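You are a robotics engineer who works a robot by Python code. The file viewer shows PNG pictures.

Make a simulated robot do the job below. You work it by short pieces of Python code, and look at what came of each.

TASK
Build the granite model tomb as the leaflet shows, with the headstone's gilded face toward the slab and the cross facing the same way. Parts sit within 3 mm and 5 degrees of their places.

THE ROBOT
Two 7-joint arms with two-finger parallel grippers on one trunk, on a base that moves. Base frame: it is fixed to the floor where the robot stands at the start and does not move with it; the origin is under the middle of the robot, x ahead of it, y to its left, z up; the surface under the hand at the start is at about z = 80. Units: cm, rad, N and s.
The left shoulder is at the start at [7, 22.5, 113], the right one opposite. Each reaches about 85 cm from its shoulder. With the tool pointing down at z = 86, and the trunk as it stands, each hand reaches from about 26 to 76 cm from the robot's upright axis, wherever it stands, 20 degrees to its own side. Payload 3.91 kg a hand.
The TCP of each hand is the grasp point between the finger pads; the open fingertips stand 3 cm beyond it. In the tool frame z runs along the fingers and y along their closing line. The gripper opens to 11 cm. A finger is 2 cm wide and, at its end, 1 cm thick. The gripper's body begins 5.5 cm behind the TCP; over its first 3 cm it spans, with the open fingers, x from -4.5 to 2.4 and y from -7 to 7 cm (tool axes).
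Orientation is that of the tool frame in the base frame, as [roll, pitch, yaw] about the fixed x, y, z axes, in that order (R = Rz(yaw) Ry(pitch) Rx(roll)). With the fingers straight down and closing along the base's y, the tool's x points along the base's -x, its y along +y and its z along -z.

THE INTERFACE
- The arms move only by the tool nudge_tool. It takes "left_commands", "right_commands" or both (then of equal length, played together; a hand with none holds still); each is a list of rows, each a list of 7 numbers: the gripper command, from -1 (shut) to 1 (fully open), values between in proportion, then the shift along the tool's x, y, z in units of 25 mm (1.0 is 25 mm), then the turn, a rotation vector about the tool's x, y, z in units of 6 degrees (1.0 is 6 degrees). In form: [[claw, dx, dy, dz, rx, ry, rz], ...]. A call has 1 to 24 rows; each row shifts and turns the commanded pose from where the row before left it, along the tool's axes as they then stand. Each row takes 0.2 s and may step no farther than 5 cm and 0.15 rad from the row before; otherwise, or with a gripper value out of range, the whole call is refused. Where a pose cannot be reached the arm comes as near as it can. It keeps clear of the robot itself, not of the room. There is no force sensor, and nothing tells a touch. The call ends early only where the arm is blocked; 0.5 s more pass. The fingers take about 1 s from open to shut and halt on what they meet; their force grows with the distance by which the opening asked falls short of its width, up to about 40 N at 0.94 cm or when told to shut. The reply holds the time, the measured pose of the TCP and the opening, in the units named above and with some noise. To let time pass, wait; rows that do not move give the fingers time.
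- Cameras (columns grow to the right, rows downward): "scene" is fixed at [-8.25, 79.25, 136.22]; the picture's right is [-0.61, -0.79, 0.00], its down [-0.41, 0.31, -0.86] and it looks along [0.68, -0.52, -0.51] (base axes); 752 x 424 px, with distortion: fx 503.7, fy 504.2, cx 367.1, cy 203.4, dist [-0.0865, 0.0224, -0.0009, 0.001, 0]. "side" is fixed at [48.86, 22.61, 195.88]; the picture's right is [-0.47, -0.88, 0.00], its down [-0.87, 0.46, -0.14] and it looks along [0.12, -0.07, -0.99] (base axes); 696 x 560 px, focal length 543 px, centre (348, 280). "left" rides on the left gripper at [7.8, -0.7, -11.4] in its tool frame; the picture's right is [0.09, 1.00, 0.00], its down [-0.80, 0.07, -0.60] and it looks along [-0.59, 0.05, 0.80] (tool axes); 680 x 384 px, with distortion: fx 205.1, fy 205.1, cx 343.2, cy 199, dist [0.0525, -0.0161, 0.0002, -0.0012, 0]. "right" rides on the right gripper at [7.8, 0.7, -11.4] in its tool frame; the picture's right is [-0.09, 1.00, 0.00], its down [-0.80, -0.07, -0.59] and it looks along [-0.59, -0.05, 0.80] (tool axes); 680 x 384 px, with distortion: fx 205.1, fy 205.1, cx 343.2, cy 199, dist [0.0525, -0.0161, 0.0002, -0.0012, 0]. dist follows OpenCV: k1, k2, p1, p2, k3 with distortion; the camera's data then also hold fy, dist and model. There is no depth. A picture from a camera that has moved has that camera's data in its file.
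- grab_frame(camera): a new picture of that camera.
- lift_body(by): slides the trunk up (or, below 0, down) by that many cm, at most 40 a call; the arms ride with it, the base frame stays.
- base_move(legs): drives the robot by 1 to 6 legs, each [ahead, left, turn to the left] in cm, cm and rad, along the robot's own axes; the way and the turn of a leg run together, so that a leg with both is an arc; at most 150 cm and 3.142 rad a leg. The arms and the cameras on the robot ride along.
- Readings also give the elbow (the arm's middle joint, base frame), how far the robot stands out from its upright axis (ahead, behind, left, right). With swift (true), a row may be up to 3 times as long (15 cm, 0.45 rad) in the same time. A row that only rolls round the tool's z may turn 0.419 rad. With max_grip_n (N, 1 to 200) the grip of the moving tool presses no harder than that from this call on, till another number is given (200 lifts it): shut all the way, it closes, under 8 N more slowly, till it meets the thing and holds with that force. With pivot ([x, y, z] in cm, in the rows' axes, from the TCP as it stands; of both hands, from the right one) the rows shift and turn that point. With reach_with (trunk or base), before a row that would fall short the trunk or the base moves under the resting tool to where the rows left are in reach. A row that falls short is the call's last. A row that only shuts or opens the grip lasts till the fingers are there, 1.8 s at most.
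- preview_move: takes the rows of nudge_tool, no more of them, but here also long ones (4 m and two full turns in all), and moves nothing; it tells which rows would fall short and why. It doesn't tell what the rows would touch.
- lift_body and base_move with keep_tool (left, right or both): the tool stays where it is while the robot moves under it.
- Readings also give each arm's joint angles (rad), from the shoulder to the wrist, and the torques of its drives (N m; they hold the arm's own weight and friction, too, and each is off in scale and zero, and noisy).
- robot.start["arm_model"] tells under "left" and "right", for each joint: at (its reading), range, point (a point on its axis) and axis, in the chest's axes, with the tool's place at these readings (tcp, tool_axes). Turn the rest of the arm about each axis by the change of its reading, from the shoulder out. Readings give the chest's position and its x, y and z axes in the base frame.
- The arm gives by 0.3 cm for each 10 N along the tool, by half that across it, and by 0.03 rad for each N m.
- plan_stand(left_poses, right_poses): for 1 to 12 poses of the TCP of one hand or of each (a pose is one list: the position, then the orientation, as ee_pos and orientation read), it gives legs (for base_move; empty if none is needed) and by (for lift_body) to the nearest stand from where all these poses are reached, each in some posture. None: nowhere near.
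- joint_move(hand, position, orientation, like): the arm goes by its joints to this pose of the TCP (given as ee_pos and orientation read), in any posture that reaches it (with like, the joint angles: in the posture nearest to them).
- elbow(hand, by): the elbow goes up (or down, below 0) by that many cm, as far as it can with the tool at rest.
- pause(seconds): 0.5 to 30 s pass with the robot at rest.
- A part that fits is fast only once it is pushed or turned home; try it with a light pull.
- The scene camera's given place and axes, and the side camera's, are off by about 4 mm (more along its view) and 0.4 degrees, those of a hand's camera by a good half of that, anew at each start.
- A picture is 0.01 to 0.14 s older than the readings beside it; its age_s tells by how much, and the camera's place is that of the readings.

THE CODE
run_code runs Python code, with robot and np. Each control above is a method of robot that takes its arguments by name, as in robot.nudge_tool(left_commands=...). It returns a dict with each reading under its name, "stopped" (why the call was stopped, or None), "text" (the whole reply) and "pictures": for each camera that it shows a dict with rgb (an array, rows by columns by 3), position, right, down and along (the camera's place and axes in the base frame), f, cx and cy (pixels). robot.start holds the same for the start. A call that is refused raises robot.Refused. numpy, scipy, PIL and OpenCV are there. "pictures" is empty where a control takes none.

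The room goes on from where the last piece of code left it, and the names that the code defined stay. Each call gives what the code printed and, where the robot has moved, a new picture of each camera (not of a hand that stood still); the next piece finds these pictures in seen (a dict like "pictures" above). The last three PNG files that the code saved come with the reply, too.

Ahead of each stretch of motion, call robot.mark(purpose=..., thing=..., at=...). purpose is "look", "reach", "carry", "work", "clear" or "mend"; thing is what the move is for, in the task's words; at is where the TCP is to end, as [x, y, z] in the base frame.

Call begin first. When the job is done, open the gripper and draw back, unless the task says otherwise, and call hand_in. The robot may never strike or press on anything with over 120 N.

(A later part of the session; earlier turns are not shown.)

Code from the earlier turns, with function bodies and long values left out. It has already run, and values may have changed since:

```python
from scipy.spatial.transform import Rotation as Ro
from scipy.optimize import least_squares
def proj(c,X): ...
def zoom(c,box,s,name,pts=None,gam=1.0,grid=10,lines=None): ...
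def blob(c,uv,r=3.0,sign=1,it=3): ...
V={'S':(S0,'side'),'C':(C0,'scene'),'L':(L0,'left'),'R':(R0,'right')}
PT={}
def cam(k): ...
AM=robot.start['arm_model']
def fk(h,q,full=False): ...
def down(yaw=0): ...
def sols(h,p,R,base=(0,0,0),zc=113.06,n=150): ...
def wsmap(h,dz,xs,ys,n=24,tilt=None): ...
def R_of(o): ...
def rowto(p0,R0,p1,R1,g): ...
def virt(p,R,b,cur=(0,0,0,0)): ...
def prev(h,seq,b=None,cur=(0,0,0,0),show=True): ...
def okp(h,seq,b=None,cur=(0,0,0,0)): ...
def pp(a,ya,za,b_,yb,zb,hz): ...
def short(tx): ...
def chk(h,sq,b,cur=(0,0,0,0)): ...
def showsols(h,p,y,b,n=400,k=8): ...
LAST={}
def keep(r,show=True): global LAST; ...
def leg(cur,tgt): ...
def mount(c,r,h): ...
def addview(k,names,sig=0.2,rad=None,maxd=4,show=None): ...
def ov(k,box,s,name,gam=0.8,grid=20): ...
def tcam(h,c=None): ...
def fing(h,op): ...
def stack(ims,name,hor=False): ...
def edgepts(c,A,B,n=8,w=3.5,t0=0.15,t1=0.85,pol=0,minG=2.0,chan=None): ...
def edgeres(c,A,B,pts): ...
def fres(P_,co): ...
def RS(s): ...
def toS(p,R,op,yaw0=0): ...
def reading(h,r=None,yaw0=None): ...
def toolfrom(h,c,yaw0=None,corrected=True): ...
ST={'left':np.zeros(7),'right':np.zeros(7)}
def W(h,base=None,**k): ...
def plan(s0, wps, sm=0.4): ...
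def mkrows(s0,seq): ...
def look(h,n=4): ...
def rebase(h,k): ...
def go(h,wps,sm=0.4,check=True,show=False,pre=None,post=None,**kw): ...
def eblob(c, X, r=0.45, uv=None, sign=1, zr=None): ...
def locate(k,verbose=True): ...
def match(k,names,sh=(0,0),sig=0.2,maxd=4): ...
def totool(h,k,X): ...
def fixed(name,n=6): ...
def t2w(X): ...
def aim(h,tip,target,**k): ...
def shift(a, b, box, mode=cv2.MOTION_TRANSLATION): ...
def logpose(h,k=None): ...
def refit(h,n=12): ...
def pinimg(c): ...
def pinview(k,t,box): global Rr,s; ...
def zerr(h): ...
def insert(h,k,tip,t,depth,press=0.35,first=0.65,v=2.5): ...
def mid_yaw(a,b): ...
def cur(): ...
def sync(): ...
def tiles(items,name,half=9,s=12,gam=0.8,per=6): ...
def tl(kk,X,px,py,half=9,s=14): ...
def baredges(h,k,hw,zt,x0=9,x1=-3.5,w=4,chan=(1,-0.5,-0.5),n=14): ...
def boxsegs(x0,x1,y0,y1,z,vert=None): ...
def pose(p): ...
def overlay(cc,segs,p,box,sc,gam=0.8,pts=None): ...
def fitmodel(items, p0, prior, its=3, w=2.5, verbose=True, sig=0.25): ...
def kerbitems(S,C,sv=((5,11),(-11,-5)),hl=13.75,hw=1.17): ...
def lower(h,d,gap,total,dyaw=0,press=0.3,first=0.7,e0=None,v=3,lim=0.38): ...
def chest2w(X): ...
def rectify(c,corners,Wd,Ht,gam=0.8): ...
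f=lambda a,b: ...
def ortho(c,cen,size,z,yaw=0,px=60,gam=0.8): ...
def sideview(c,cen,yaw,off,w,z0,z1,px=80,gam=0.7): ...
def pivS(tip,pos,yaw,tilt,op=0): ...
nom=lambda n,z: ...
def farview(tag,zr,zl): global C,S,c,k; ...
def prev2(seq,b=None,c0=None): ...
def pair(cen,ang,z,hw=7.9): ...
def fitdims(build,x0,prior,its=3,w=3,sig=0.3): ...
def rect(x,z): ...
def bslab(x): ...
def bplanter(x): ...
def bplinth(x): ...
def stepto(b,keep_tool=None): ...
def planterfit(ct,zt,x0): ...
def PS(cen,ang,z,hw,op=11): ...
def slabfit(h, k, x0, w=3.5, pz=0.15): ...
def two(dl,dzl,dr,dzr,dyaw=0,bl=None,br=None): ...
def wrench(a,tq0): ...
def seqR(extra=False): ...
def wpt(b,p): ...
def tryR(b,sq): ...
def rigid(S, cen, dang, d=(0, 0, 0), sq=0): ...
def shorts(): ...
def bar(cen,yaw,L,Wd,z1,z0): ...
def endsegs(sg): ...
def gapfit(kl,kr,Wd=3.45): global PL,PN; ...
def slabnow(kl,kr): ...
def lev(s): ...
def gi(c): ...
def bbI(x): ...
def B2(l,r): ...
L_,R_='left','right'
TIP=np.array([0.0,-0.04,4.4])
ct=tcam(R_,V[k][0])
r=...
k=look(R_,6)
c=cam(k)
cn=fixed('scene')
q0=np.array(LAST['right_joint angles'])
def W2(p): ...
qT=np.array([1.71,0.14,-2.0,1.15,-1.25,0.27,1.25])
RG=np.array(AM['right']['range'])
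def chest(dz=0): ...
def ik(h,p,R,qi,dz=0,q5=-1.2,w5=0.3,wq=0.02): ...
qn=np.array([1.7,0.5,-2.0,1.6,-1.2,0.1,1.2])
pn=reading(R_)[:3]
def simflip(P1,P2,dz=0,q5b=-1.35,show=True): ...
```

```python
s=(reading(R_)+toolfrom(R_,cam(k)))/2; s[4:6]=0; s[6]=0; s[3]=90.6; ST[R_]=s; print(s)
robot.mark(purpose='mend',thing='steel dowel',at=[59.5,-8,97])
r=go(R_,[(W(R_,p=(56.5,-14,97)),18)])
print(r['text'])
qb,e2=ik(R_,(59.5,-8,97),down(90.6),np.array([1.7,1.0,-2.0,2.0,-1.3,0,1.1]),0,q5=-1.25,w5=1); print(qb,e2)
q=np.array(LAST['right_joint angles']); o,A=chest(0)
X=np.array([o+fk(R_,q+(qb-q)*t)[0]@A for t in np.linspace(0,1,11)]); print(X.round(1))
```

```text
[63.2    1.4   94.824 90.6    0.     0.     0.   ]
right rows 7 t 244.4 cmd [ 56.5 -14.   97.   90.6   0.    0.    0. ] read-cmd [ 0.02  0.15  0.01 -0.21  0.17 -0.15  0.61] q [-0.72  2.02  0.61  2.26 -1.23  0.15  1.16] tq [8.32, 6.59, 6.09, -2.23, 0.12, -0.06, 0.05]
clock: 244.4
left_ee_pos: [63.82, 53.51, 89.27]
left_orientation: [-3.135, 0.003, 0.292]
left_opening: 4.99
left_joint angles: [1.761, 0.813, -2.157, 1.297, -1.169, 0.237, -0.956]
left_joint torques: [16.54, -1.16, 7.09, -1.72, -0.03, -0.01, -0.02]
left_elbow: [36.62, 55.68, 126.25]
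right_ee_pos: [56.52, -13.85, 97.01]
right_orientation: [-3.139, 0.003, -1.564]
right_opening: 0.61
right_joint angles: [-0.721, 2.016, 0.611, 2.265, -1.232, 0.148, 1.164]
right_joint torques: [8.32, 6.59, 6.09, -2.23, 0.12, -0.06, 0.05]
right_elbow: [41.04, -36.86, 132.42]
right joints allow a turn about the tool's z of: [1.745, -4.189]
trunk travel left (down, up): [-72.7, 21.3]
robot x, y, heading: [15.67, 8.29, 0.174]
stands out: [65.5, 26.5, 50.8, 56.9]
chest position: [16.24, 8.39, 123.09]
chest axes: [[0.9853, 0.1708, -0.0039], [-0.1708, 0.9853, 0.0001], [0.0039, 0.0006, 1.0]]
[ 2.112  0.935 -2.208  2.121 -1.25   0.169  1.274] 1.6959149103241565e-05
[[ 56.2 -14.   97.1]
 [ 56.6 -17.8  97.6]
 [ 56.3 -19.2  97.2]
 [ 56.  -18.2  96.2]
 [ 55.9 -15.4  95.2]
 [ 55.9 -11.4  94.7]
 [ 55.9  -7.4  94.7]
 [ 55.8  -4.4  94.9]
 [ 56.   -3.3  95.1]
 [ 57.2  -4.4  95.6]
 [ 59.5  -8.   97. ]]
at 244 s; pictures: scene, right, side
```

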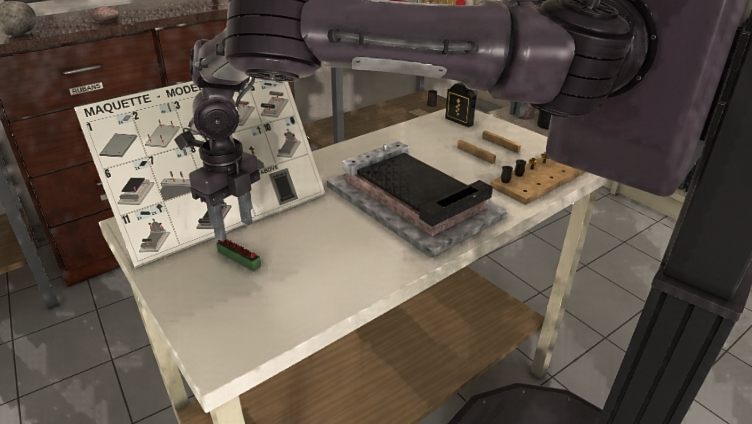

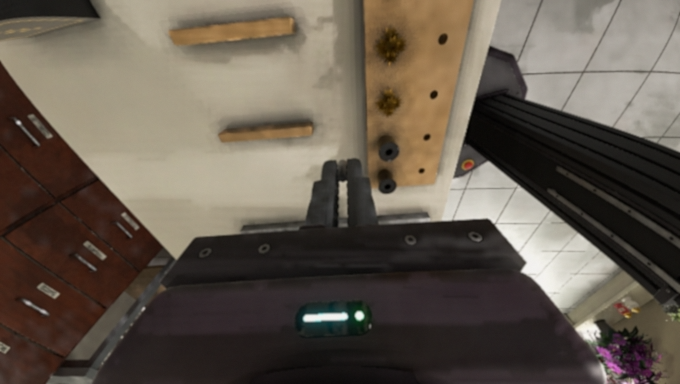

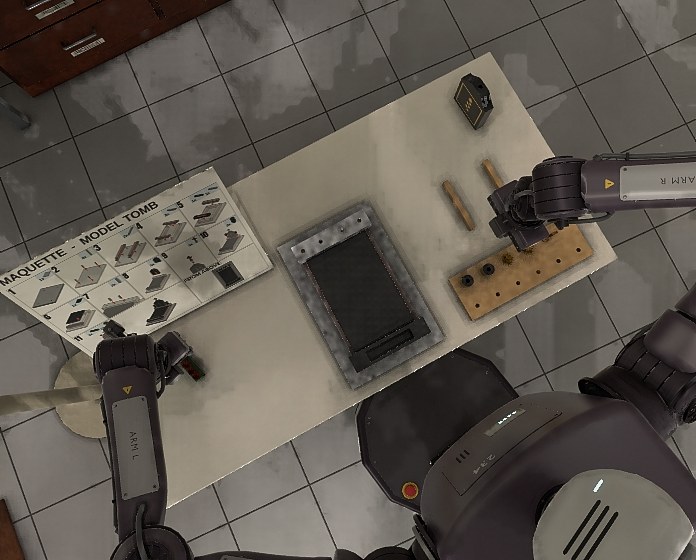

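```python
P2=np.array([61.5,-2.5,97.5])
qb,e2=ik(R_,P2,down(90.6),np.array([1.7,1.0,-2.0,2.0,-1.3,0,1.1]),0,q5=-1.25,w5=1); print(qb,e2)
X=np.array([o+fk(R_,q+(qb-q)*t)[0]@A for t in np.linspace(0,1,11)]); print(X.round(1))
assert X[:,2].min()>93.5
eul=Ro.from_matrix(down(90.6)).as_euler('xyz'); print(eul)
robot.mark(purpose='mend',thing='steel dowel',at=P2.tolist())
r=keep(robot.joint_move(hand='right',position=P2.tolist(),orientation=eul.tolist(),like=qb.tolist()))
ST[R_]=np.r_[P2,90.6,0,0,0]; k=look(R_); print((reading(R_)-ST[R_]).round(2),(toolfrom(R_,cam(k))-ST[R_]).round(2))
ct=tcam(R_,V[k][0]); zoom(ct,(315,135,370,195),12,'b.png',gam=0.6,pts=proj(ct,[TIP,(0,0,2.0)]),grid=5)
```

```text
[ 2.019  0.75  -2.094  2.001 -1.25   0.209  1.36 ] 1.5667421672660467e-05
[[ 56.2 -14.   97.1]
 [ 56.8 -17.6  97.5]
 [ 56.8 -18.7  96.9]
 [ 56.8 -17.2  95.8]
 [ 57.  -13.6  94.9]
 [ 57.1  -8.8  94.6]
 [ 57.1  -4.   94.8]
 [ 56.9  -0.2  95.3]
 [ 57.1   1.6  95.6]
 [ 58.5   0.9  96. ]
 [ 61.5  -2.5  97.5]]
[ 3.142  0.    -1.56 ]
Traceback (most recent call last):
  File "code120", line 7, in <module>
    r=keep(robot.joint_move(hand='right',position=P2.tolist(),orientation=eul.tolist(),like=qb.tolist()))
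           ~~~~~~~~~~~~~~~~^^^^^^^^^^^^^^^^^^^^^^^^^^^^^^^^^^^^^^^^^^^^^^^^^^^^^^^^^^^^^^^^^^^^^^^^^^^^^
Refused: it found no way there; nothing moved
at 244 s; pictures: scene, side
```

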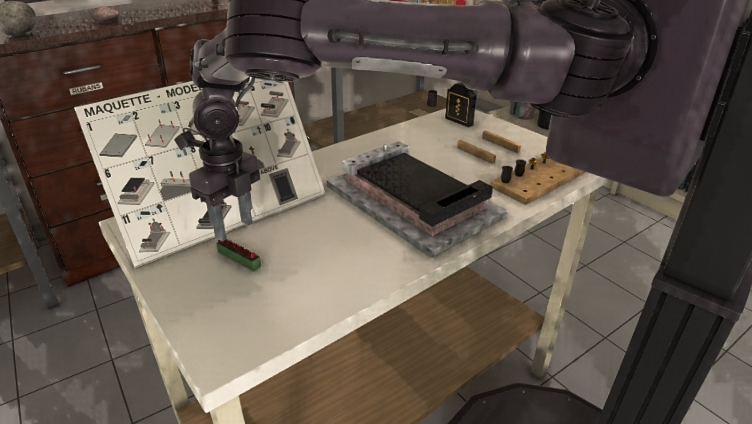

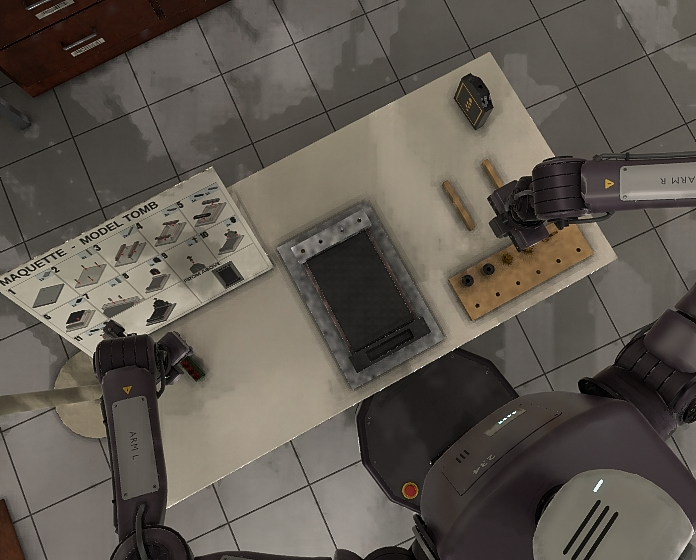

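```python
def jtry(P2,q5=-1.25,do=True):
    P2=np.array(P2,float); q=np.array(LAST['right_joint angles']); o,A=chest(0)
    qb,e2=ik(R_,P2,down(90.6),np.array([1.7,1.0,-2.0,2.0,-1.3,0,1.1]),0,q5=q5,w5=1)
    F=[fk(R_,q+(qb-q)*t) for t in np.linspace(0,1,21)]; X=np.array([o+f[0]@A for f in F]); tl=max(np.degrees(np.arccos(np.clip(-f[1][2,2],-1,1))) for f in F)
    print(P2,qb.round(2),'zmin %.1f tilt %.0f y %.0f..%.0f'%(X[:,2].min(),tl,X[:,1].min(),X[:,1].max()))
    if not do or X[:,2].min()<93: return False
    robot.mark(purpose='mend',thing='steel dowel',at=P2.tolist())
    try: keep(robot.joint_move(hand='right',position=P2.tolist(),orientation=eul.tolist(),like=qb.tolist()))
    except robot.Refused as e: print('  refused',e); return False
    ST[R_]=np.r_[P2,90.6,0,0,0]; return True
for P2,q5 in [((59.5,-8,97),-1.25),((58,-11,97),-1.3),((56.5,-14,97),-1.3),((56.5,-14,97),-1.15)]:
    if jtry(P2,q5): break
k=look(R_); print((reading(R_)-ST[R_]).round(2),(toolfrom(R_,cam(k))-ST[R_]).round(2))
```

```text
[59.5 -8.  97. ] [ 2.11  0.93 -2.21  2.12 -1.25  0.17  1.27] zmin 94.7 tilt 25 y -19..-3
  refused it found no way there; nothing moved
[ 58. -11.  97.] [ 2.15  1.07 -2.23  2.18 -1.3   0.14  1.21] zmin 94.8 tilt 21 y -20..-7
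  refused it found no way there; nothing moved
[ 56.5 -14.   97. ] [ 2.31  1.17 -2.4   2.24 -1.3   0.13  1.14] zmin 94.9 tilt 19 y -20..-9
  refused it found no way there; nothing moved
[ 56.5 -14.   97. ] [ 2.43  1.09 -2.57  2.25 -1.19  0.16  1.17] zmin 94.8 tilt 23 y -20..-7
  refused it found no way there; nothing moved
[ 0.02  0.15  0.01 -0.21  0.17 -0.15  0.61] [-0.13  0.09 -0.15 -0.23  0.24 -0.03  0.61]
at 244 s; pictures: scene, side
```

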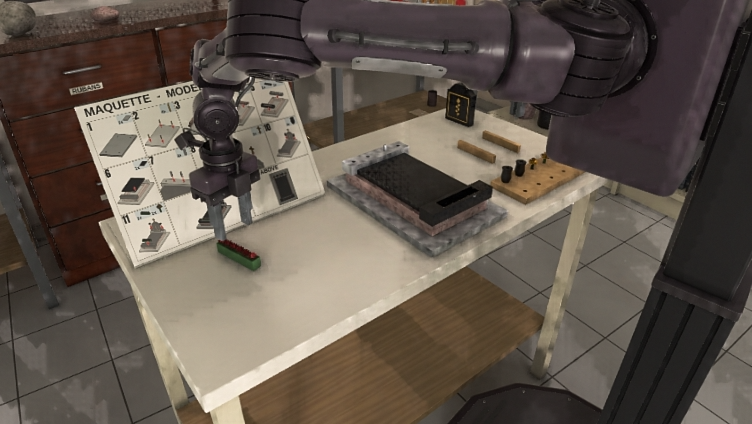

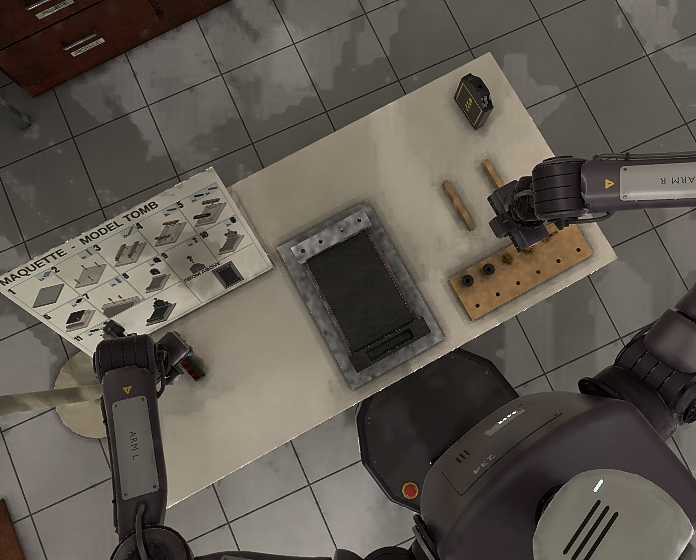

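```python
def simrows(pts,q5=-1.2):
    q=np.array(LAST['right_joint angles']); p0=ST[R_][:3].copy()
    for p in pts:
        p=np.array(p,float); n=max(2,int(np.linalg.norm(p-p0)/1.5))
        for t in np.linspace(0,1,n+1)[1:]: q,e=ik(R_,p0+(p-p0)*t,down(90.6),q,0,q5=q5)
        print(p,q.round(2),round(e,2)); p0=p
for pts in ([(55.5,-24,96),(55.5,-31,93),(56.5,-32,88),(59,-25,87.8),(62,-17,88),(66,-4,91.5),(71.6,16.5,94.7)],
            [(56,-24,95),(56.5,-29,91),(57,-29,87.5),(59,-24,87.5),(62,-17,88),(66,-4,91.5),(71.6,16.5,94.7)]):
    simrows(pts); sync(); print(okp(R_,[(p,90.6) for p in pts])[1])
```

```text
[ 55.5 -24.   96. ] [-0.07  1.92 -0.15  2.2  -1.18  0.15  0.81] 0.0
[ 55.5 -31.   93. ] [ 0.05  1.98 -0.5   2.07 -1.    0.16  0.59] 0.0
[ 56.5 -32.   88. ] [-0.09  1.83 -0.42  1.95 -1.    0.06  0.51] 0.0
[ 59.  -25.   87.8] [-0.68  1.93  0.17  1.98 -0.97  0.05  0.74] 0.0
[ 62. -17.  88.] [-0.95  2.21  0.43  1.96 -0.88  0.11  1.02] 0.0
[66.  -4.  91.5] [-1.07  2.56  0.7   1.82 -0.92  0.26  1.31] 0.0
[71.6 16.5 94.7] [-1.15  2.57  1.04  1.8  -0.95  0.23  1.4 ] 12.85
every row is in reach
[ 56. -24.  95.] [-0.15  1.88 -0.1   2.18 -1.19  0.12  0.8 ] 0.0
[ 56.5 -29.   91. ] [-0.1   1.88 -0.32  2.04 -1.06  0.08  0.62] 0.0
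[ 57.  -29.   87.5] [-0.29  1.76 -0.17  1.97 -1.07 -0.01  0.57] 0.0
[ 59.  -24.   87.5] [-0.73  1.97  0.2   1.99 -0.94  0.05  0.79] 0.0
[ 62. -17.  88.] [-0.95  2.21  0.42  1.96 -0.87  0.11  1.02] 0.0
[66.  -4.  91.5] [-1.07  2.56  0.69  1.83 -0.91  0.26  1.31] 0.0
[71.6 16.5 94.7] [-1.15  2.57  1.04  1.8  -0.95  0.23  1.4 ] 12.85
every row is in reach
at 244 s; pictures: scene, side
```

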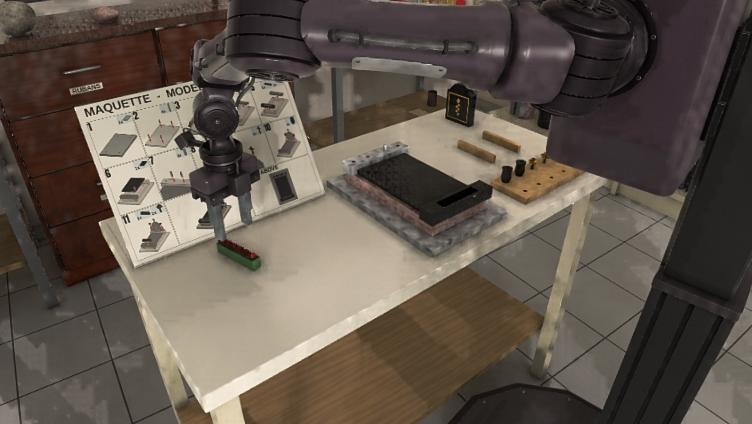

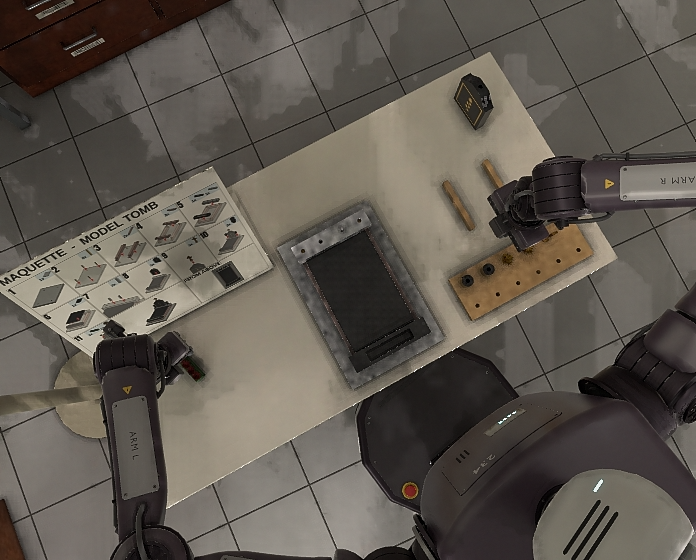

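```python
sync()
def pv(pts,step=None):
    if step:
        P_=[ST[R_][:3]]+[np.array(p,float) for p in pts]; out=[]
        for a,b in zip(P_[:-1],P_[1:]):
            n=max(1,int(np.ceil(np.linalg.norm(b-a)/step))); out+=[a+(b-a)*t for t in np.linspace(0,1,n+1)[1:]]
        pts=out
    return len(pts),okp(R_,[(p,90.6) for p in pts])[1][:110]
E_=[(66,-4,91.5),(71.6,16.5,94.7)]
for pts in ([(71.6,16.5,94.7)],[(57,-15,90)]+E_,[(57,-20,89)]+E_,[(57,-24,88.5)]+E_,[(56,-24,95),(57,-26,88),(62,-17,88)]+E_,[(56,-24,95),(57,-29,88),(62,-17,88)]+E_,[(55.5,-31,94),(56,-33,88),(62,-17,88)]+E_,[(52,-30,94),(52,-33,89),(58,-28,88),(62,-17,88)]+E_):
    print(pts[:-2],pv(pts),pv(pts,5))
```

```text
[] (1, 'right hand would fall short: row 1 (row 1: joint 1, 2 at its end (1 is at the shoulder); short by 16.9 cm and ') (7, 'right hand would fall short: row 4, 5, 6, 7 (row 4: joint 1, 2 at its end (1 is at the shoulder); short by 2.3')
[(57, -15, 90)] (3, 'right hand would fall short: row 3 (row 3: joint 1, 2 at its end (1 is at the shoulder); short by 19.5 cm and ') (10, 'right hand would fall short: row 6, 7, 8, 9, 10 (row 6: joint 1, 2 at its end (1 is at the shoulder); short by')
[(57, -20, 89)] (3, 'right hand would fall short: row 3 (row 3: joint 1, 2 at its end (1 is at the shoulder); short by 19.4 cm and ') (12, 'right hand would fall short: row 8, 9, 10, 11, 12 (row 8: joint 1, 2 at its end (1 is at the shoulder); short ')
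[(57, -24, 88.5)] (3, 'right hand would fall short: row 3 (row 3: joint 1, 2 at its end (1 is at the shoulder); short by 19.3 cm and ') (13, 'right hand would fall short: row 9, 10, 11, 12, 13 (row 9: joint 1, 2 at its end (1 is at the shoulder); short')
[(56, -24, 95), (57, -26, 88), (62, -17, 88)] (5, 'every row is in reach') (16, 'every row is in reach')
[(56, -24, 95), (57, -29, 88), (62, -17, 88)] (5, 'every row is in reach') (16, 'every row is in reach')
[(55.5, -31, 94), (56, -33, 88), (62, -17, 88)] (5, 'every row is in reach') (18, 'every row is in reach')
[(52, -30, 94), (52, -33, 89), (58, -28, 88), (62, -17, 88)] (6, 'every row is in reach') (19, 'every row is in reach')
at 244 s; pictures: scene, side
```

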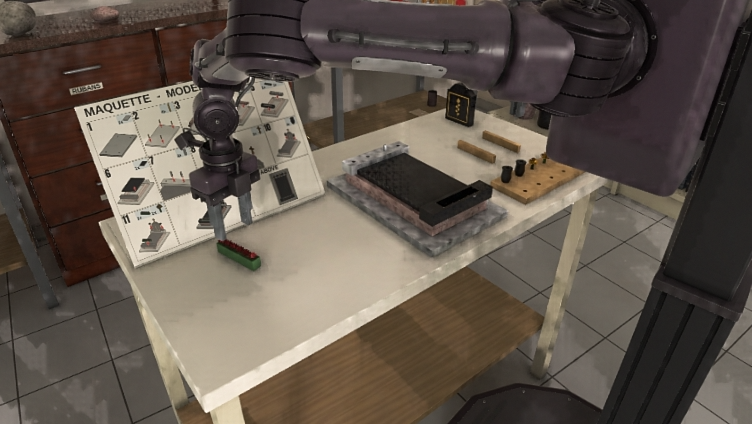

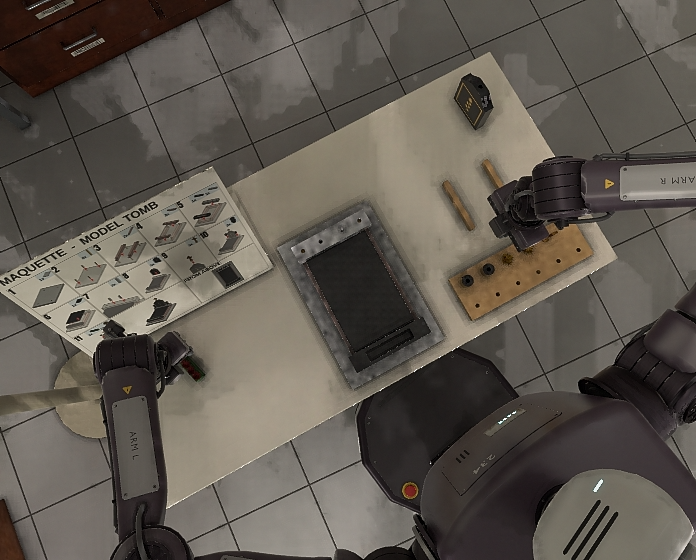

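```python
print(pv([(55,-30,94.5),(56,-33,88.5),(59.5,-27,88.5),(62,-17,88.5)]+E_,4))
robot.mark(purpose='mend',thing='steel dowel',at=[56,-33,88.5])
r=go(R_,[(W(R_,p=(55,-30,94.5)),14),(W(R_,p=(56,-33,88.5)),8)])
print(r['text']); sync(); print(pv([(59.5,-27,88.5),(62,-17,88.5)]+E_,4))
```

```text
(22, 'every row is in reach')
right rows 13 t 247.9 cmd [ 56.  -33.   88.5  90.6   0.    0.    0. ] read-cmd [-0.1   0.52 -0.15 -0.21  0.17 -0.03  0.61] q [ 0.    1.87 -0.53  1.97 -0.97  0.08  0.51] tq [5.57, 13.27, 6.2, -1.73, -0.03, -0.19, 0.04]
clock: 247.9
left_ee_pos: [63.82, 53.47, 89.28]
left_orientation: [-3.137, 0.003, 0.293]
left_opening: 4.99
left_joint angles: [1.763, 0.813, -2.157, 1.295, -1.173, 0.239, -0.956]
left_joint torques: [16.3, -2.04, 7.22, -1.69, -0.06, 0.0, -0.03]
left_elbow: [36.62, 55.68, 126.25]
right_ee_pos: [55.9, -32.48, 88.35]
right_orientation: [-3.141, 0.003, -1.564]
right_opening: 0.61
right_joint angles: [0.0, 1.868, -0.532, 1.974, -0.967, 0.08, 0.511]
right_joint torques: [5.57, 13.27, 6.2, -1.73, -0.03, -0.19, 0.04]
right_elbow: [33.35, -41.04, 130.69]
right joints allow a turn about the tool's z of: [2.443, -3.84]
trunk travel left (down, up): [-72.7, 21.3]
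robot x, y, heading: [15.67, 8.29, 0.174]
stands out: [65.5, 26.5, 50.7, 58.3]
chest position: [16.07, 8.28, 122.88]
chest axes: [[0.9853, 0.1709, -0.0036], [-0.1709, 0.9853, 0.0006], [0.0037, 0.0001, 1.0]]
(15, 'every row is in reach')
at 248 s; pictures: scene, right, side
```

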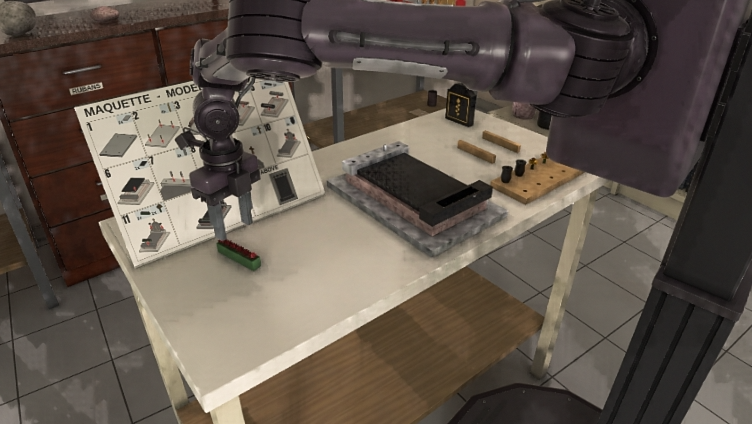

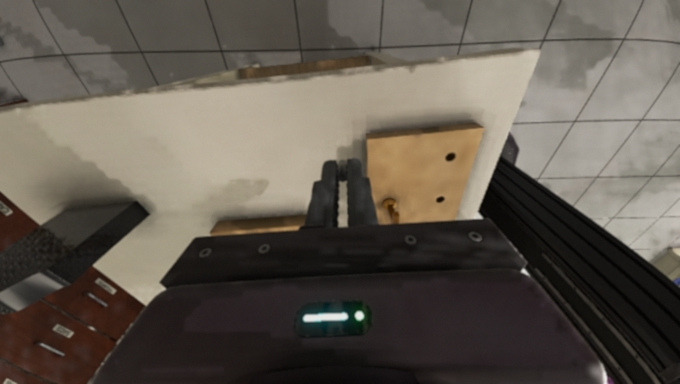

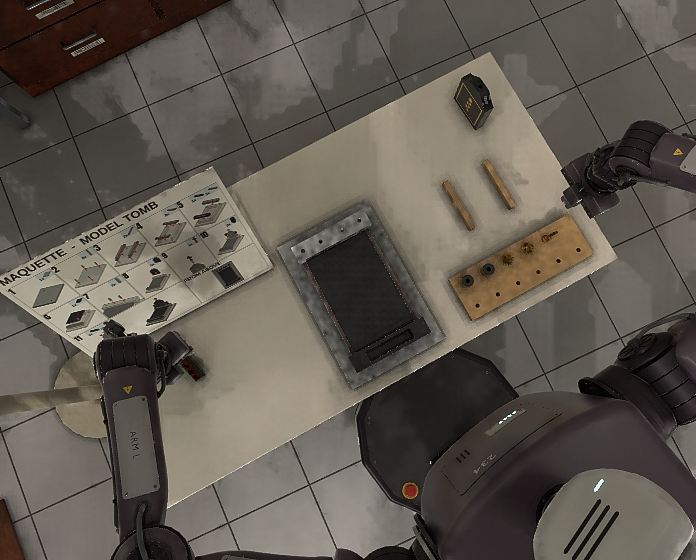

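```python
def ike(p,qi,ez):
    o,A=chest(0); pc=A@(np.array(p,float)-o); Rcc=A@down(90.6)
    def f(q):
        P_,T_,pts,_=fk(R_,q,True); return np.r_[(P_-pc),Ro.from_matrix(T_@Rcc.T).as_rotvec()*30,(o+pts[3]@A)[2]-ez,0.01*(q-qi)]
    r=least_squares(f,np.clip(qi,RG[:,0]+1e-3,RG[:,1]-1e-3),bounds=(RG[:,0],RG[:,1])); return r.x,np.linalg.norm(r.fun[:7])
q=np.array(LAST['right_joint angles']); o,A=chest(0); p_=o+fk(R_,q)[0]@A; e0_=(o+fk(R_,q,True)[2][3]@A); print(p_,e0_)
for ez in np.arange(e0_[2],e0_[2]-14,-0.5):
    q,e=ike(p_,q,ez); print(round(ez,1),q.round(2),round(e,2))
```

```text
[ 55.594 -32.615  88.361] [ 33.094 -41.042 130.673]
130.7 [-0.02  1.87 -0.51  1.97 -0.97  0.08  0.51] 0.0
130.2 [ 0.02  1.85 -0.53  1.97 -1.    0.07  0.5 ] 0.0
129.7 [ 0.06  1.83 -0.56  1.97 -1.02  0.06  0.49] 0.0
129.2 [ 0.1   1.81 -0.58  1.96 -1.04  0.05  0.48] 0.0
128.7 [ 0.15  1.8  -0.62  1.96 -1.06  0.04  0.47] 0.0
128.2 [ 0.2   1.78 -0.65  1.96 -1.08  0.03  0.47] 0.0
127.7 [ 0.26  1.77 -0.7   1.96 -1.1   0.02  0.46] 0.0
127.2 [ 0.33  1.75 -0.75  1.95 -1.12  0.01  0.45] 0.0
126.7 [ 0.41  1.74 -0.81  1.95 -1.14 -0.    0.44] 0.0
126.2 [ 0.49  1.73 -0.89  1.95 -1.16 -0.01  0.43] 0.0
125.7 [ 0.6   1.71 -0.97  1.94 -1.18 -0.02  0.43] 0.0
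125.2 [ 0.71  1.7  -1.07  1.94 -1.2  -0.03  0.42] 0.0
124.7 [ 0.84  1.7  -1.19  1.94 -1.22 -0.04  0.41] 0.0
124.2 [ 0.99  1.69 -1.32  1.94 -1.24 -0.05  0.41] 0.0
123.7 [ 1.14  1.69 -1.46  1.93 -1.26 -0.07  0.4 ] 0.0
123.2 [ 1.3   1.69 -1.61  1.93 -1.28 -0.08  0.39] 0.0
122.7 [ 1.46  1.69 -1.75  1.93 -1.3  -0.09  0.39] 0.0
122.2 [ 1.61  1.69 -1.88  1.92 -1.32 -0.1   0.38] 0.0
121.7 [ 1.75  1.7  -2.01  1.92 -1.33 -0.11  0.38] 0.0
121.2 [ 1.87  1.71 -2.11  1.92 -1.35 -0.12  0.37] 0.0
120.7 [ 1.98  1.72 -2.21  1.91 -1.37 -0.13  0.36] 0.0
120.2 [ 2.07  1.73 -2.28  1.91 -1.39 -0.14  0.36] 0.0
119.7 [ 2.15  1.74 -2.35  1.91 -1.41 -0.16  0.35] 0.0
119.2 [ 2.22  1.75 -2.41  1.9  -1.42 -0.17  0.35] 0.0
118.7 [ 2.29  1.77 -2.45  1.9  -1.44 -0.18  0.34] 0.0
118.2 [ 2.34  1.78 -2.49  1.9  -1.46 -0.19  0.34] 0.0
117.7 [ 2.37  1.79 -2.51  1.9  -1.47 -0.2   0.33] 0.21
117.2 [ 2.38  1.81 -2.53  1.9  -1.47 -0.21  0.32] 0.5
at 248 s; pictures: none, as the robot has not moved
```

```python
robot.mark(purpose='mend',thing='steel dowel',at=[56,-33,88.5])
r=keep(robot.elbow(hand='right',by=-8.3))
q=np.array(LAST['right_joint angles'])
assert q[0]>1.2
print((reading(R_)-ST[R_]).round(2))
robot.mark(purpose='carry',thing='steel dowel',at=[72.19,17.24,89.5])
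r=go(R_,[(W(R_,p=(59.5,-27,88.6)),12),(W(R_,p=(62,-17,89)),16),(W(R_,p=(66,-4,92.5)),22),(W(R_,p=(69.5,7,94.5)),22),(W(R_,p=(71.8,16.4,94.7)),20),(aim(R_,TIP,PT['q3']+[-0.0,-0.15,2.3]),6)])
print(r['text'])
k=look(R_,6); match(k,['q1','q3']); locate(k); c=cam(k); s=toolfrom(R_,c); print(k,(s[:3]+RS(s)@TIP-PT['q3']).round(2))
cn=fixed('scene'); X=s[:3]+RS(s)@TIP
stack([zoom(c,(300,30,390,190),5,None,gam=0.7,pts=proj(c,[PT['q1'],PT['q2'],nom('q2',87.6),PT['q3'],X])),zoom(cn,(345,130,395,175),16,None,gam=0.8,grid=5,pts=proj(cn,[PT['q2'],PT['q4'],PT['q3'],X]))],'a.png',hor=True)
```

```text
clock: 250.9
left_ee_pos: [64.05, 53.62, 89.53]
left_orientation: [-3.142, -0.002, 0.293]
left_opening: 4.99
left_joint angles: [1.775, 0.812, -2.173, 1.297, -1.164, 0.253, -0.953]
left_joint torques: [14.16, -1.34, 6.05, -1.49, -0.2, -0.04, 0.0]
left_elbow: [36.56, 55.69, 126.4]
right_ee_pos: [55.87, -32.51, 88.53]
right_orientation: [-3.139, 0.003, -1.564]
right_opening: 0.61
right_joint angles: [1.1, 1.698, -1.415, 1.939, -1.251, -0.056, 0.401]
right_joint torques: [4.52, 5.81, 6.2, -0.75, -0.2, -0.23, -0.06]
right_elbow: [30.27, -42.59, 124.03]
trunk travel left (down, up): [-72.4, 21.6]
robot x, y, heading: [15.67, 8.29, 0.174]
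stands out: [65.5, 26.5, 50.7, 58.5]
chest position: [16.07, 8.28, 122.9]
chest axes: [[0.9853, 0.1709, -0.0036], [-0.1709, 0.9853, 0.0006], [0.0037, 0.0001, 1.0]]
Traceback (most recent call last):
  File "code126", line 4, in <module>
    assert q[0]>1.2
           ^^^^^^^^
AssertionError
at 251 s; pictures: scene, side
```

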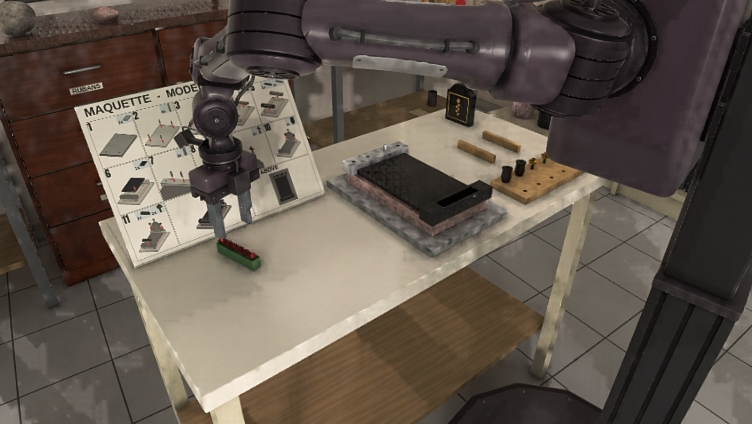

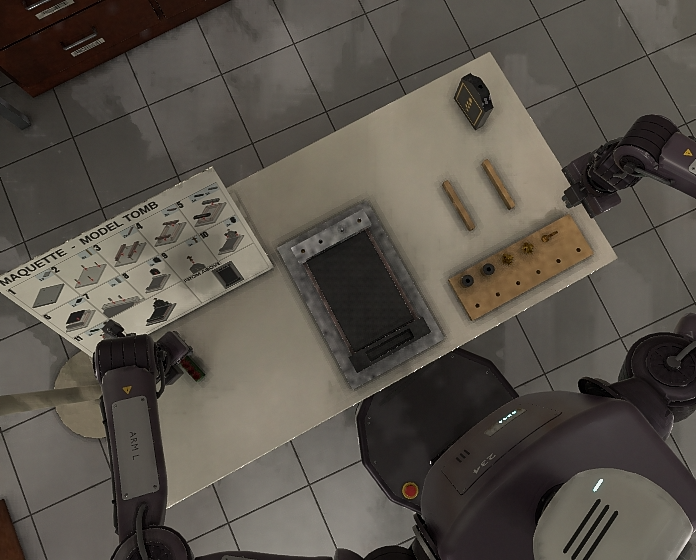

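```python
pts=[(58,-30,88.5),(59.5,-27,88.5),(61,-22,88.5),(62,-17,89),(66,-4,92.5),(69.5,7,94.5),(71.8,16.4,94.7)]
simrows(pts,q5=-1.25); simrows(pts,q5=-1.15); sync(); print(pv(pts,4))
```

```text
[ 58.  -30.   88.5] [-0.14  1.63 -0.18  1.91 -1.25 -0.05  0.49] 0.0
[ 59.5 -27.   88.5] [ 2.23  1.43 -2.56  1.91 -1.22 -0.03  0.59] 0.0
[ 61.  -22.   88.5] [ 2.13  1.24 -2.51  1.93 -1.12  0.02  0.78] 0.0
[ 62. -17.  89.] [ 2.06  1.08 -2.44  1.95 -1.09  0.05  0.94] 0.0
[66.  -4.  92.5] [ 1.96  0.68 -2.24  1.8  -1.1   0.2   1.23] 0.0
[69.5  7.  94.5] [ 1.9   0.33 -2.14  1.5  -1.14  0.34  1.32] 0.0
[71.8 16.4 94.7] [ 1.83  0.   -2.14  1.12 -1.16  0.48  1.3 ] 0.0
[ 58.  -30.   88.5] [-0.27  1.73 -0.12  1.92 -1.15  0.01  0.53] 0.0
[ 59.5 -27.   88.5] [-0.61  1.89  0.14  1.94 -1.02  0.07  0.67] 0.0
[ 61.  -22.   88.5] [-0.81  2.06  0.31  1.96 -0.94  0.11  0.86] 0.0
[ 62. -17.  89.] [-0.92  2.2   0.44  1.97 -0.91  0.13  1.02] 0.0
[66.  -4.  92.5] [-1.05  2.56  0.71  1.83 -0.94  0.28  1.31] 0.0
[69.5  7.  94.5] [-1.15  2.57  0.98  1.77 -1.04  0.25  1.34] 5.88
[71.8 16.4 94.7] [-1.15  2.57  1.04  1.79 -0.95  0.23  1.4 ] 12.93
(16, 'every row is in reach')
at 251 s; pictures: scene, side
```

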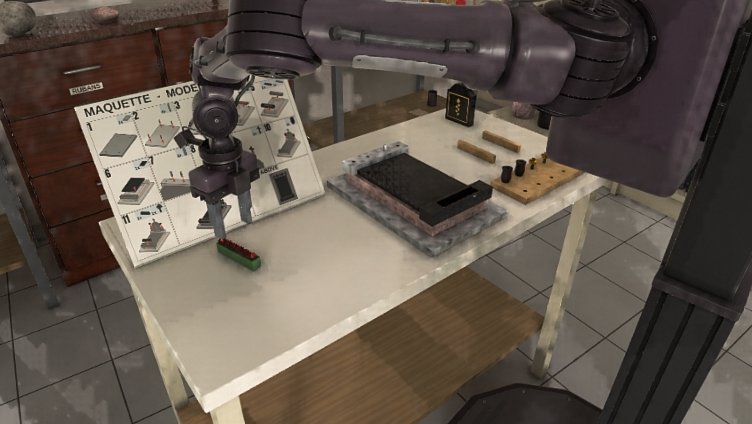

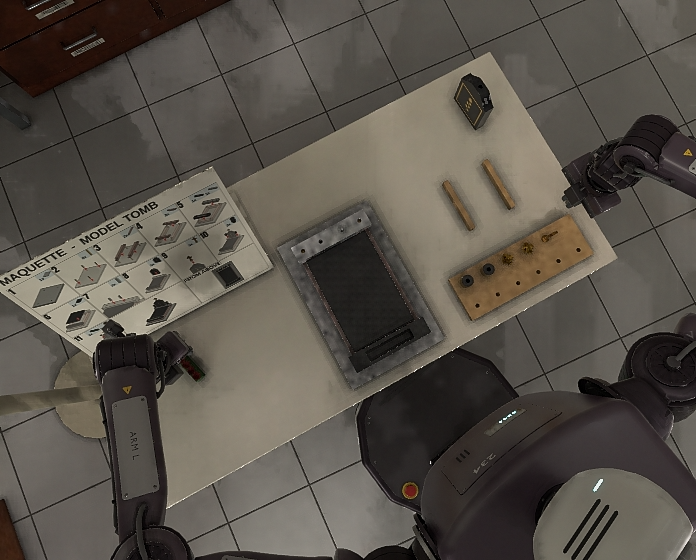

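```python
pts=[(56.3,-32.6,86.5),(59,-27,86.4),(59.7,-22,88),(62,-15,90)]
simrows(pts,q5=-1.2); sync(); print(pv(pts+E_,4))
robot.mark(purpose='carry',thing='steel dowel',at=[72.19,17.24,89.5])
r=go(R_,[(W(R_,p=pts[0]),6),(W(R_,p=pts[1]),10),(W(R_,p=pts[2]),14),(W(R_,p=pts[3]),18)])
q=np.array(LAST['right_joint angles'])
assert q[0]>1.2 and q[1]<1.4
r=go(R_,[(W(R_,p=(66,-4,93)),22),(W(R_,p=(69.5,7,94.7)),22),(W(R_,p=(71.8,16.4,94.7)),20),(aim(R_,TIP,PT['q3']+[-0.0,-0.15,2.3]),6)])
print(r['text'])
k=look(R_,6); match(k,['q1','q3']); locate(k); c=cam(k); s=toolfrom(R_,c); print(k,(s[:3]+RS(s)@TIP-PT['q3']).round(2))
cn=fixed('scene'); X=s[:3]+RS(s)@TIP
stack([zoom(c,(300,30,390,190),5,None,gam=0.7,pts=proj(c,[PT['q1'],PT['q2'],nom('q2',87.6),PT['q3'],X])),zoom(cn,(345,130,395,175),16,None,gam=0.8,grid=5,pts=proj(cn,[PT['q2'],PT['q4'],PT['q3'],X]))],'a.png',hor=True)
```

```text
[ 56.3 -32.6  86.5] [ 0.74  1.65 -1.13  1.89 -1.18 -0.06  0.4 ] 0.0
[ 59.  -27.   86.4] [ 2.15  1.42 -2.56  1.9  -1.15 -0.05  0.59] 0.0
[ 59.7 -22.   88. ] [ 2.12  1.28 -2.51  1.97 -1.13 -0.02  0.78] 0.0
[ 62. -15.  90.] [ 2.05  1.04 -2.4   1.97 -1.11  0.07  1.01] 0.0
(16, 'every row is in reach')
right rows 11 t 254.2 cmd [ 62.  -15.   90.   90.6   0.    0.    0. ] read-cmd [-0.07  0.21  0.07 -0.21  0.17 -0.03  0.61] q [ 1.34  1.18 -1.51  1.93 -1.45 -0.14  0.9 ] tq [10.35, 2.63, 7.13, -0.45, 0.11, -0.18, -0.02]
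right rows 12 t 257.6 cmd [72.15 17.09 92.99 90.6   0.    0.    0.  ] read-cmd [-0.19  0.4   0.23 -0.21  0.23 -0.15  0.61] q [ 1.74  0.01 -2.04  1.07 -1.23  0.37  1.25] tq [18.65, 1.58, 6.08, -3.7, 0.03, -0.25, 0.0]
clock: 257.6
left_ee_pos: [63.79, 53.75, 89.19]
left_orientation: [3.14, 0.0, 0.293]
left_opening: 4.99
left_joint angles: [1.784, 0.813, -2.19, 1.311, -1.15, 0.255, -0.942]
left_joint torques: [16.31, -1.91, 7.08, -1.83, -0.02, 0.03, -0.01]
left_elbow: [36.76, 55.61, 126.96]
right_ee_pos: [71.96, 17.49, 93.22]
right_orientation: [-3.139, 0.004, -1.564]
right_opening: 0.61
right_joint angles: [1.744, 0.01, -2.035, 1.068, -1.23, 0.368, 1.248]
right_joint torques: [18.65, 1.58, 6.08, -3.7, 0.03, -0.25, 0.0]
right_elbow: [55.36, -6.05, 127.4]
right joints allow a turn about the tool's z of: [1.92, -4.712]
trunk travel left (down, up): [-72.4, 21.6]
robot x, y, heading: [15.67, 8.29, 0.174]
stands out: [65.5, 26.5, 51.0, 28.7]
chest position: [16.21, 8.61, 123.05]
chest axes: [[0.9853, 0.1709, -0.0051], [-0.1709, 0.9853, -0.0017], [0.0047, 0.0025, 1.0]]
no match q1 [325.667  10.783] None
R86 corr [-0.   -0.01 -0.  ] [-0.04  0.    0.  ] res {'q3': (-0.0, 0.0)} 
  tool [72.08 17.4  93.07 90.48  0.21 -0.12  0.61]
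R86 [-0.06  0.17  2.38]
at 258 s; pictures: scene, right, side, a.png
```

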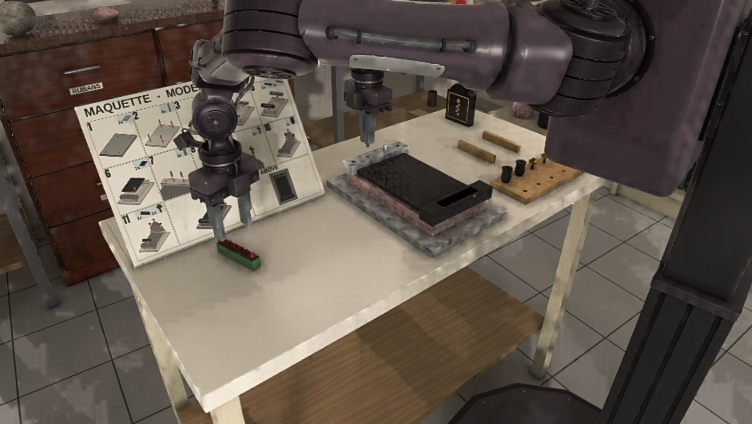

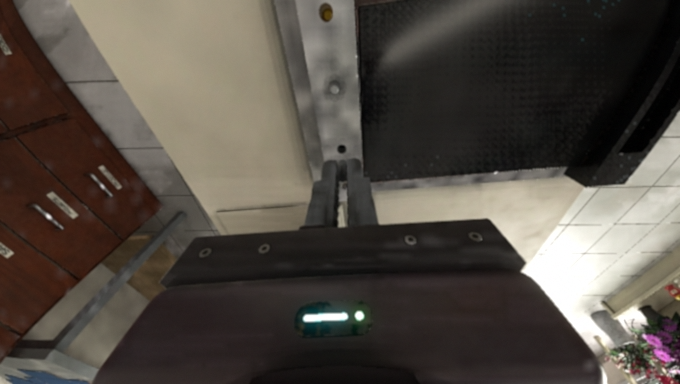

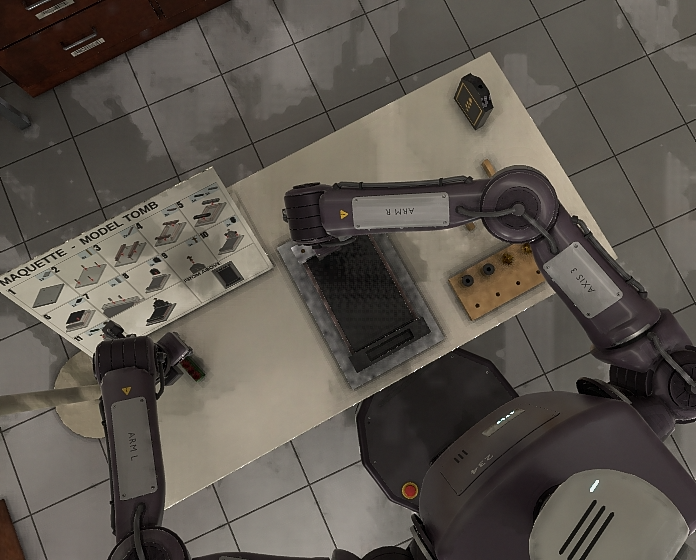

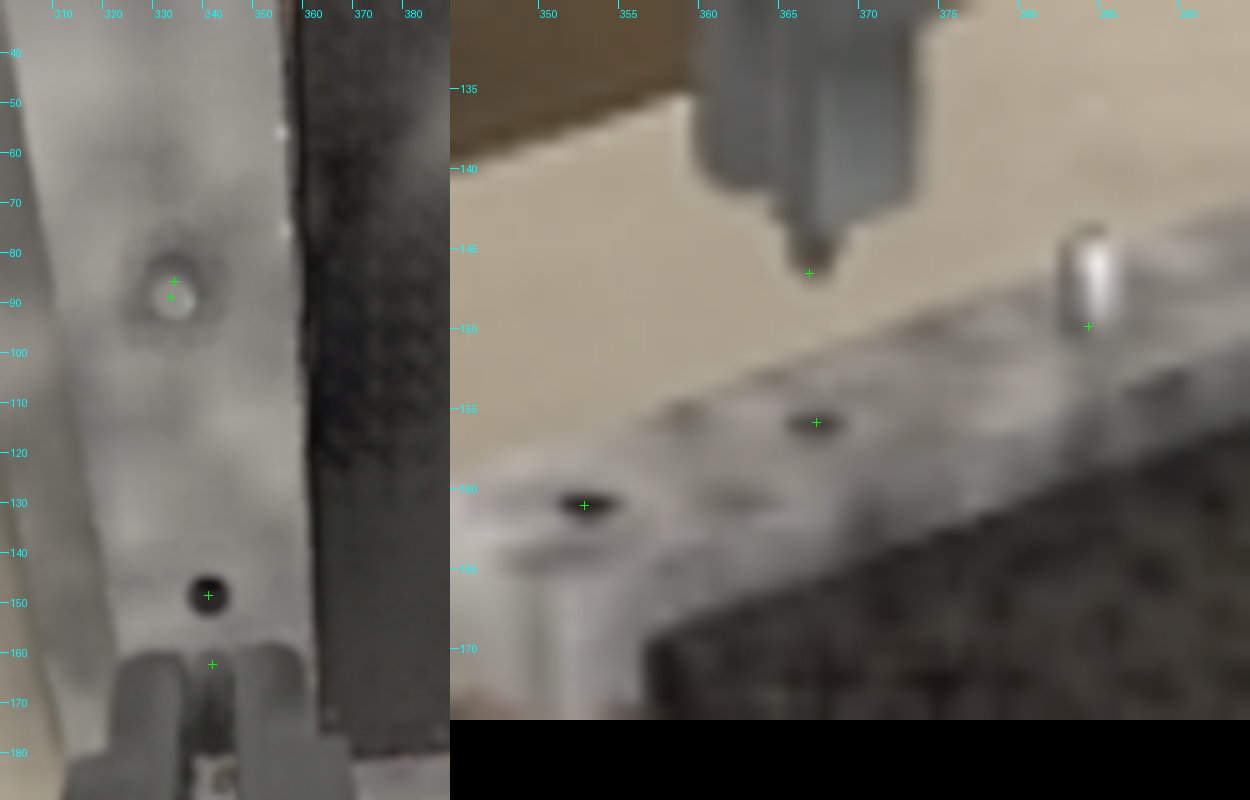

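```python
TIP=np.array([-0.05,-0.04,4.42])
e=insert(R_,k,TIP,PT['q3']+[-0.04,0,0],1.15,press=0.3)
k=look(R_,6); s=toolfrom(R_,cam(k)); print((s[:3]+RS(s)@TIP-PT['q3']).round(2), reading(R_))
cn=fixed('scene'); c=cam(k)
stack([zoom(c,(300,60,390,200),5,None,gam=0.7,pts=proj(c,[nom('q2',87.6),PT['q2'],PT['q3']])),zoom(cn,(345,130,395,175),16,None,gam=0.8,grid=5,pts=proj(cn,[PT['q2'],PT['q4'],PT['q3']]))],'a.png',hor=True)
```

```text
to go [ 0.02 -0.22 -2.36]
right rows 8 t 259.2 cmd [72.17 16.87 89.98 90.6   0.    0.    0.  ] read-cmd [ 0.14  0.28  0.87 -0.27  0.23 -0.38  0.61] q [ 1.69  0.   -2.06  1.03 -1.2   0.34  1.23] tq [12.5, -0.01, 3.62, -2.64, 0.32, 0.04, -0.01]
err at entry [ 0.26 -0.08  0.77]
Traceback (most recent call last):
  File "code129", line 2, in <module>
    e=insert(R_,k,TIP,PT['q3']+[-0.04,0,0],1.15,press=0.3)
  File "code35", line 9, in insert
    if e[2]>0.36: raise RuntimeError('not entered')
                  ^^^^^^^^^^^^^^^^^^^^^^^^^^^^^^^^^
RuntimeError: not entered
at 259 s; pictures: scene, right, side
```

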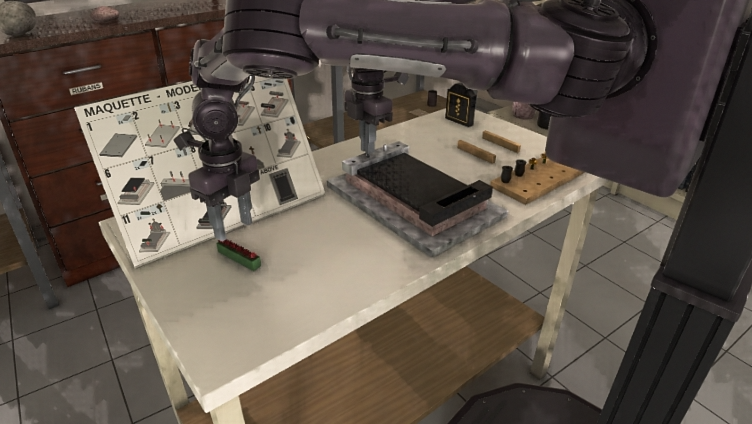

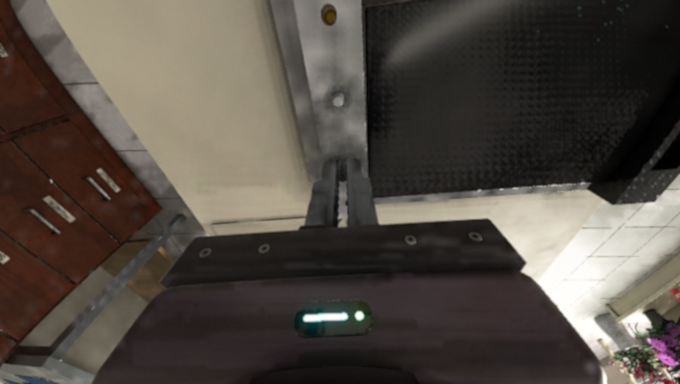

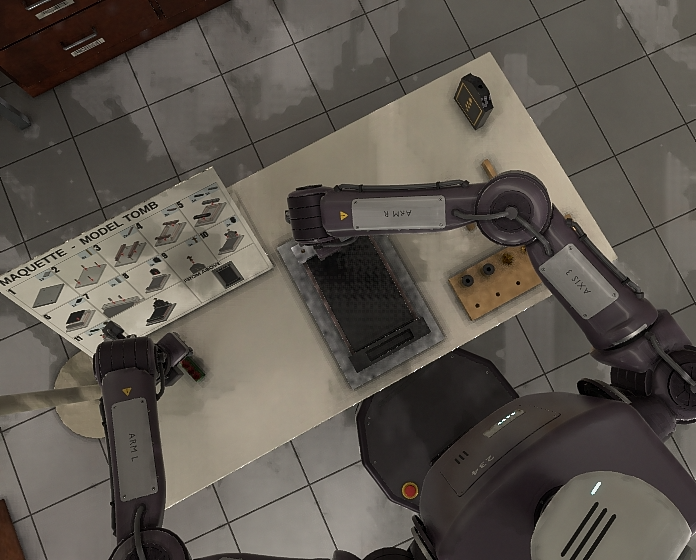

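```python
k=look(R_,8); c=cam(k)
ub=blob(c,proj(c,nom('q2',87.62))[0],r=4.5,sign=-1); print(ub,proj(c,nom('q2',87.62)), [ (kk,blob(cam(kk),proj(cam(kk),nom('q2',87.62))[0],r=4.0,sign=-1),proj(cam(kk),nom('q2',87.62))) for kk in ['R86']])
u1=blob(c,proj(c,PT['q1'])[0],r=7.5) if proj(c,PT['q1'])[0][1]>11.5 else None; print(u1,proj(c,PT['q1']))
s=toolfrom(R_,c); X=s[:3]+RS(s)@TIP; print(s.round(2),(X-PT['q3']).round(2))
cn=fixed('scene',10)
stack([zoom(c,(310,0,375,200),6,None,gam=0.7,pts=proj(c,[PT['q1'],nom('q2',87.62),PT['q2'],PT['q3']])),zoom(c,(322,140,362,190),20,None,gam=0.5,grid=5,pts=proj(c,[PT['q3'],X])),zoom(cn,(355,142,380,165),20,None,gam=0.8,grid=5,pts=proj(cn,[PT['q3'],X]))],'a.png',hor=True)
```

```text
[339.088 101.549] [[338.461 101.286]] [('R86', array([334.85 ,  89.556]), array([[333.819,  88.959]]))]
[327.992  14.497] [[330.446  13.964]]
[72.41 17.05 90.81 90.35  0.23 -0.31  0.61] [ 0.29 -0.13  0.1 ]
at 259 s; pictures: a.png
```

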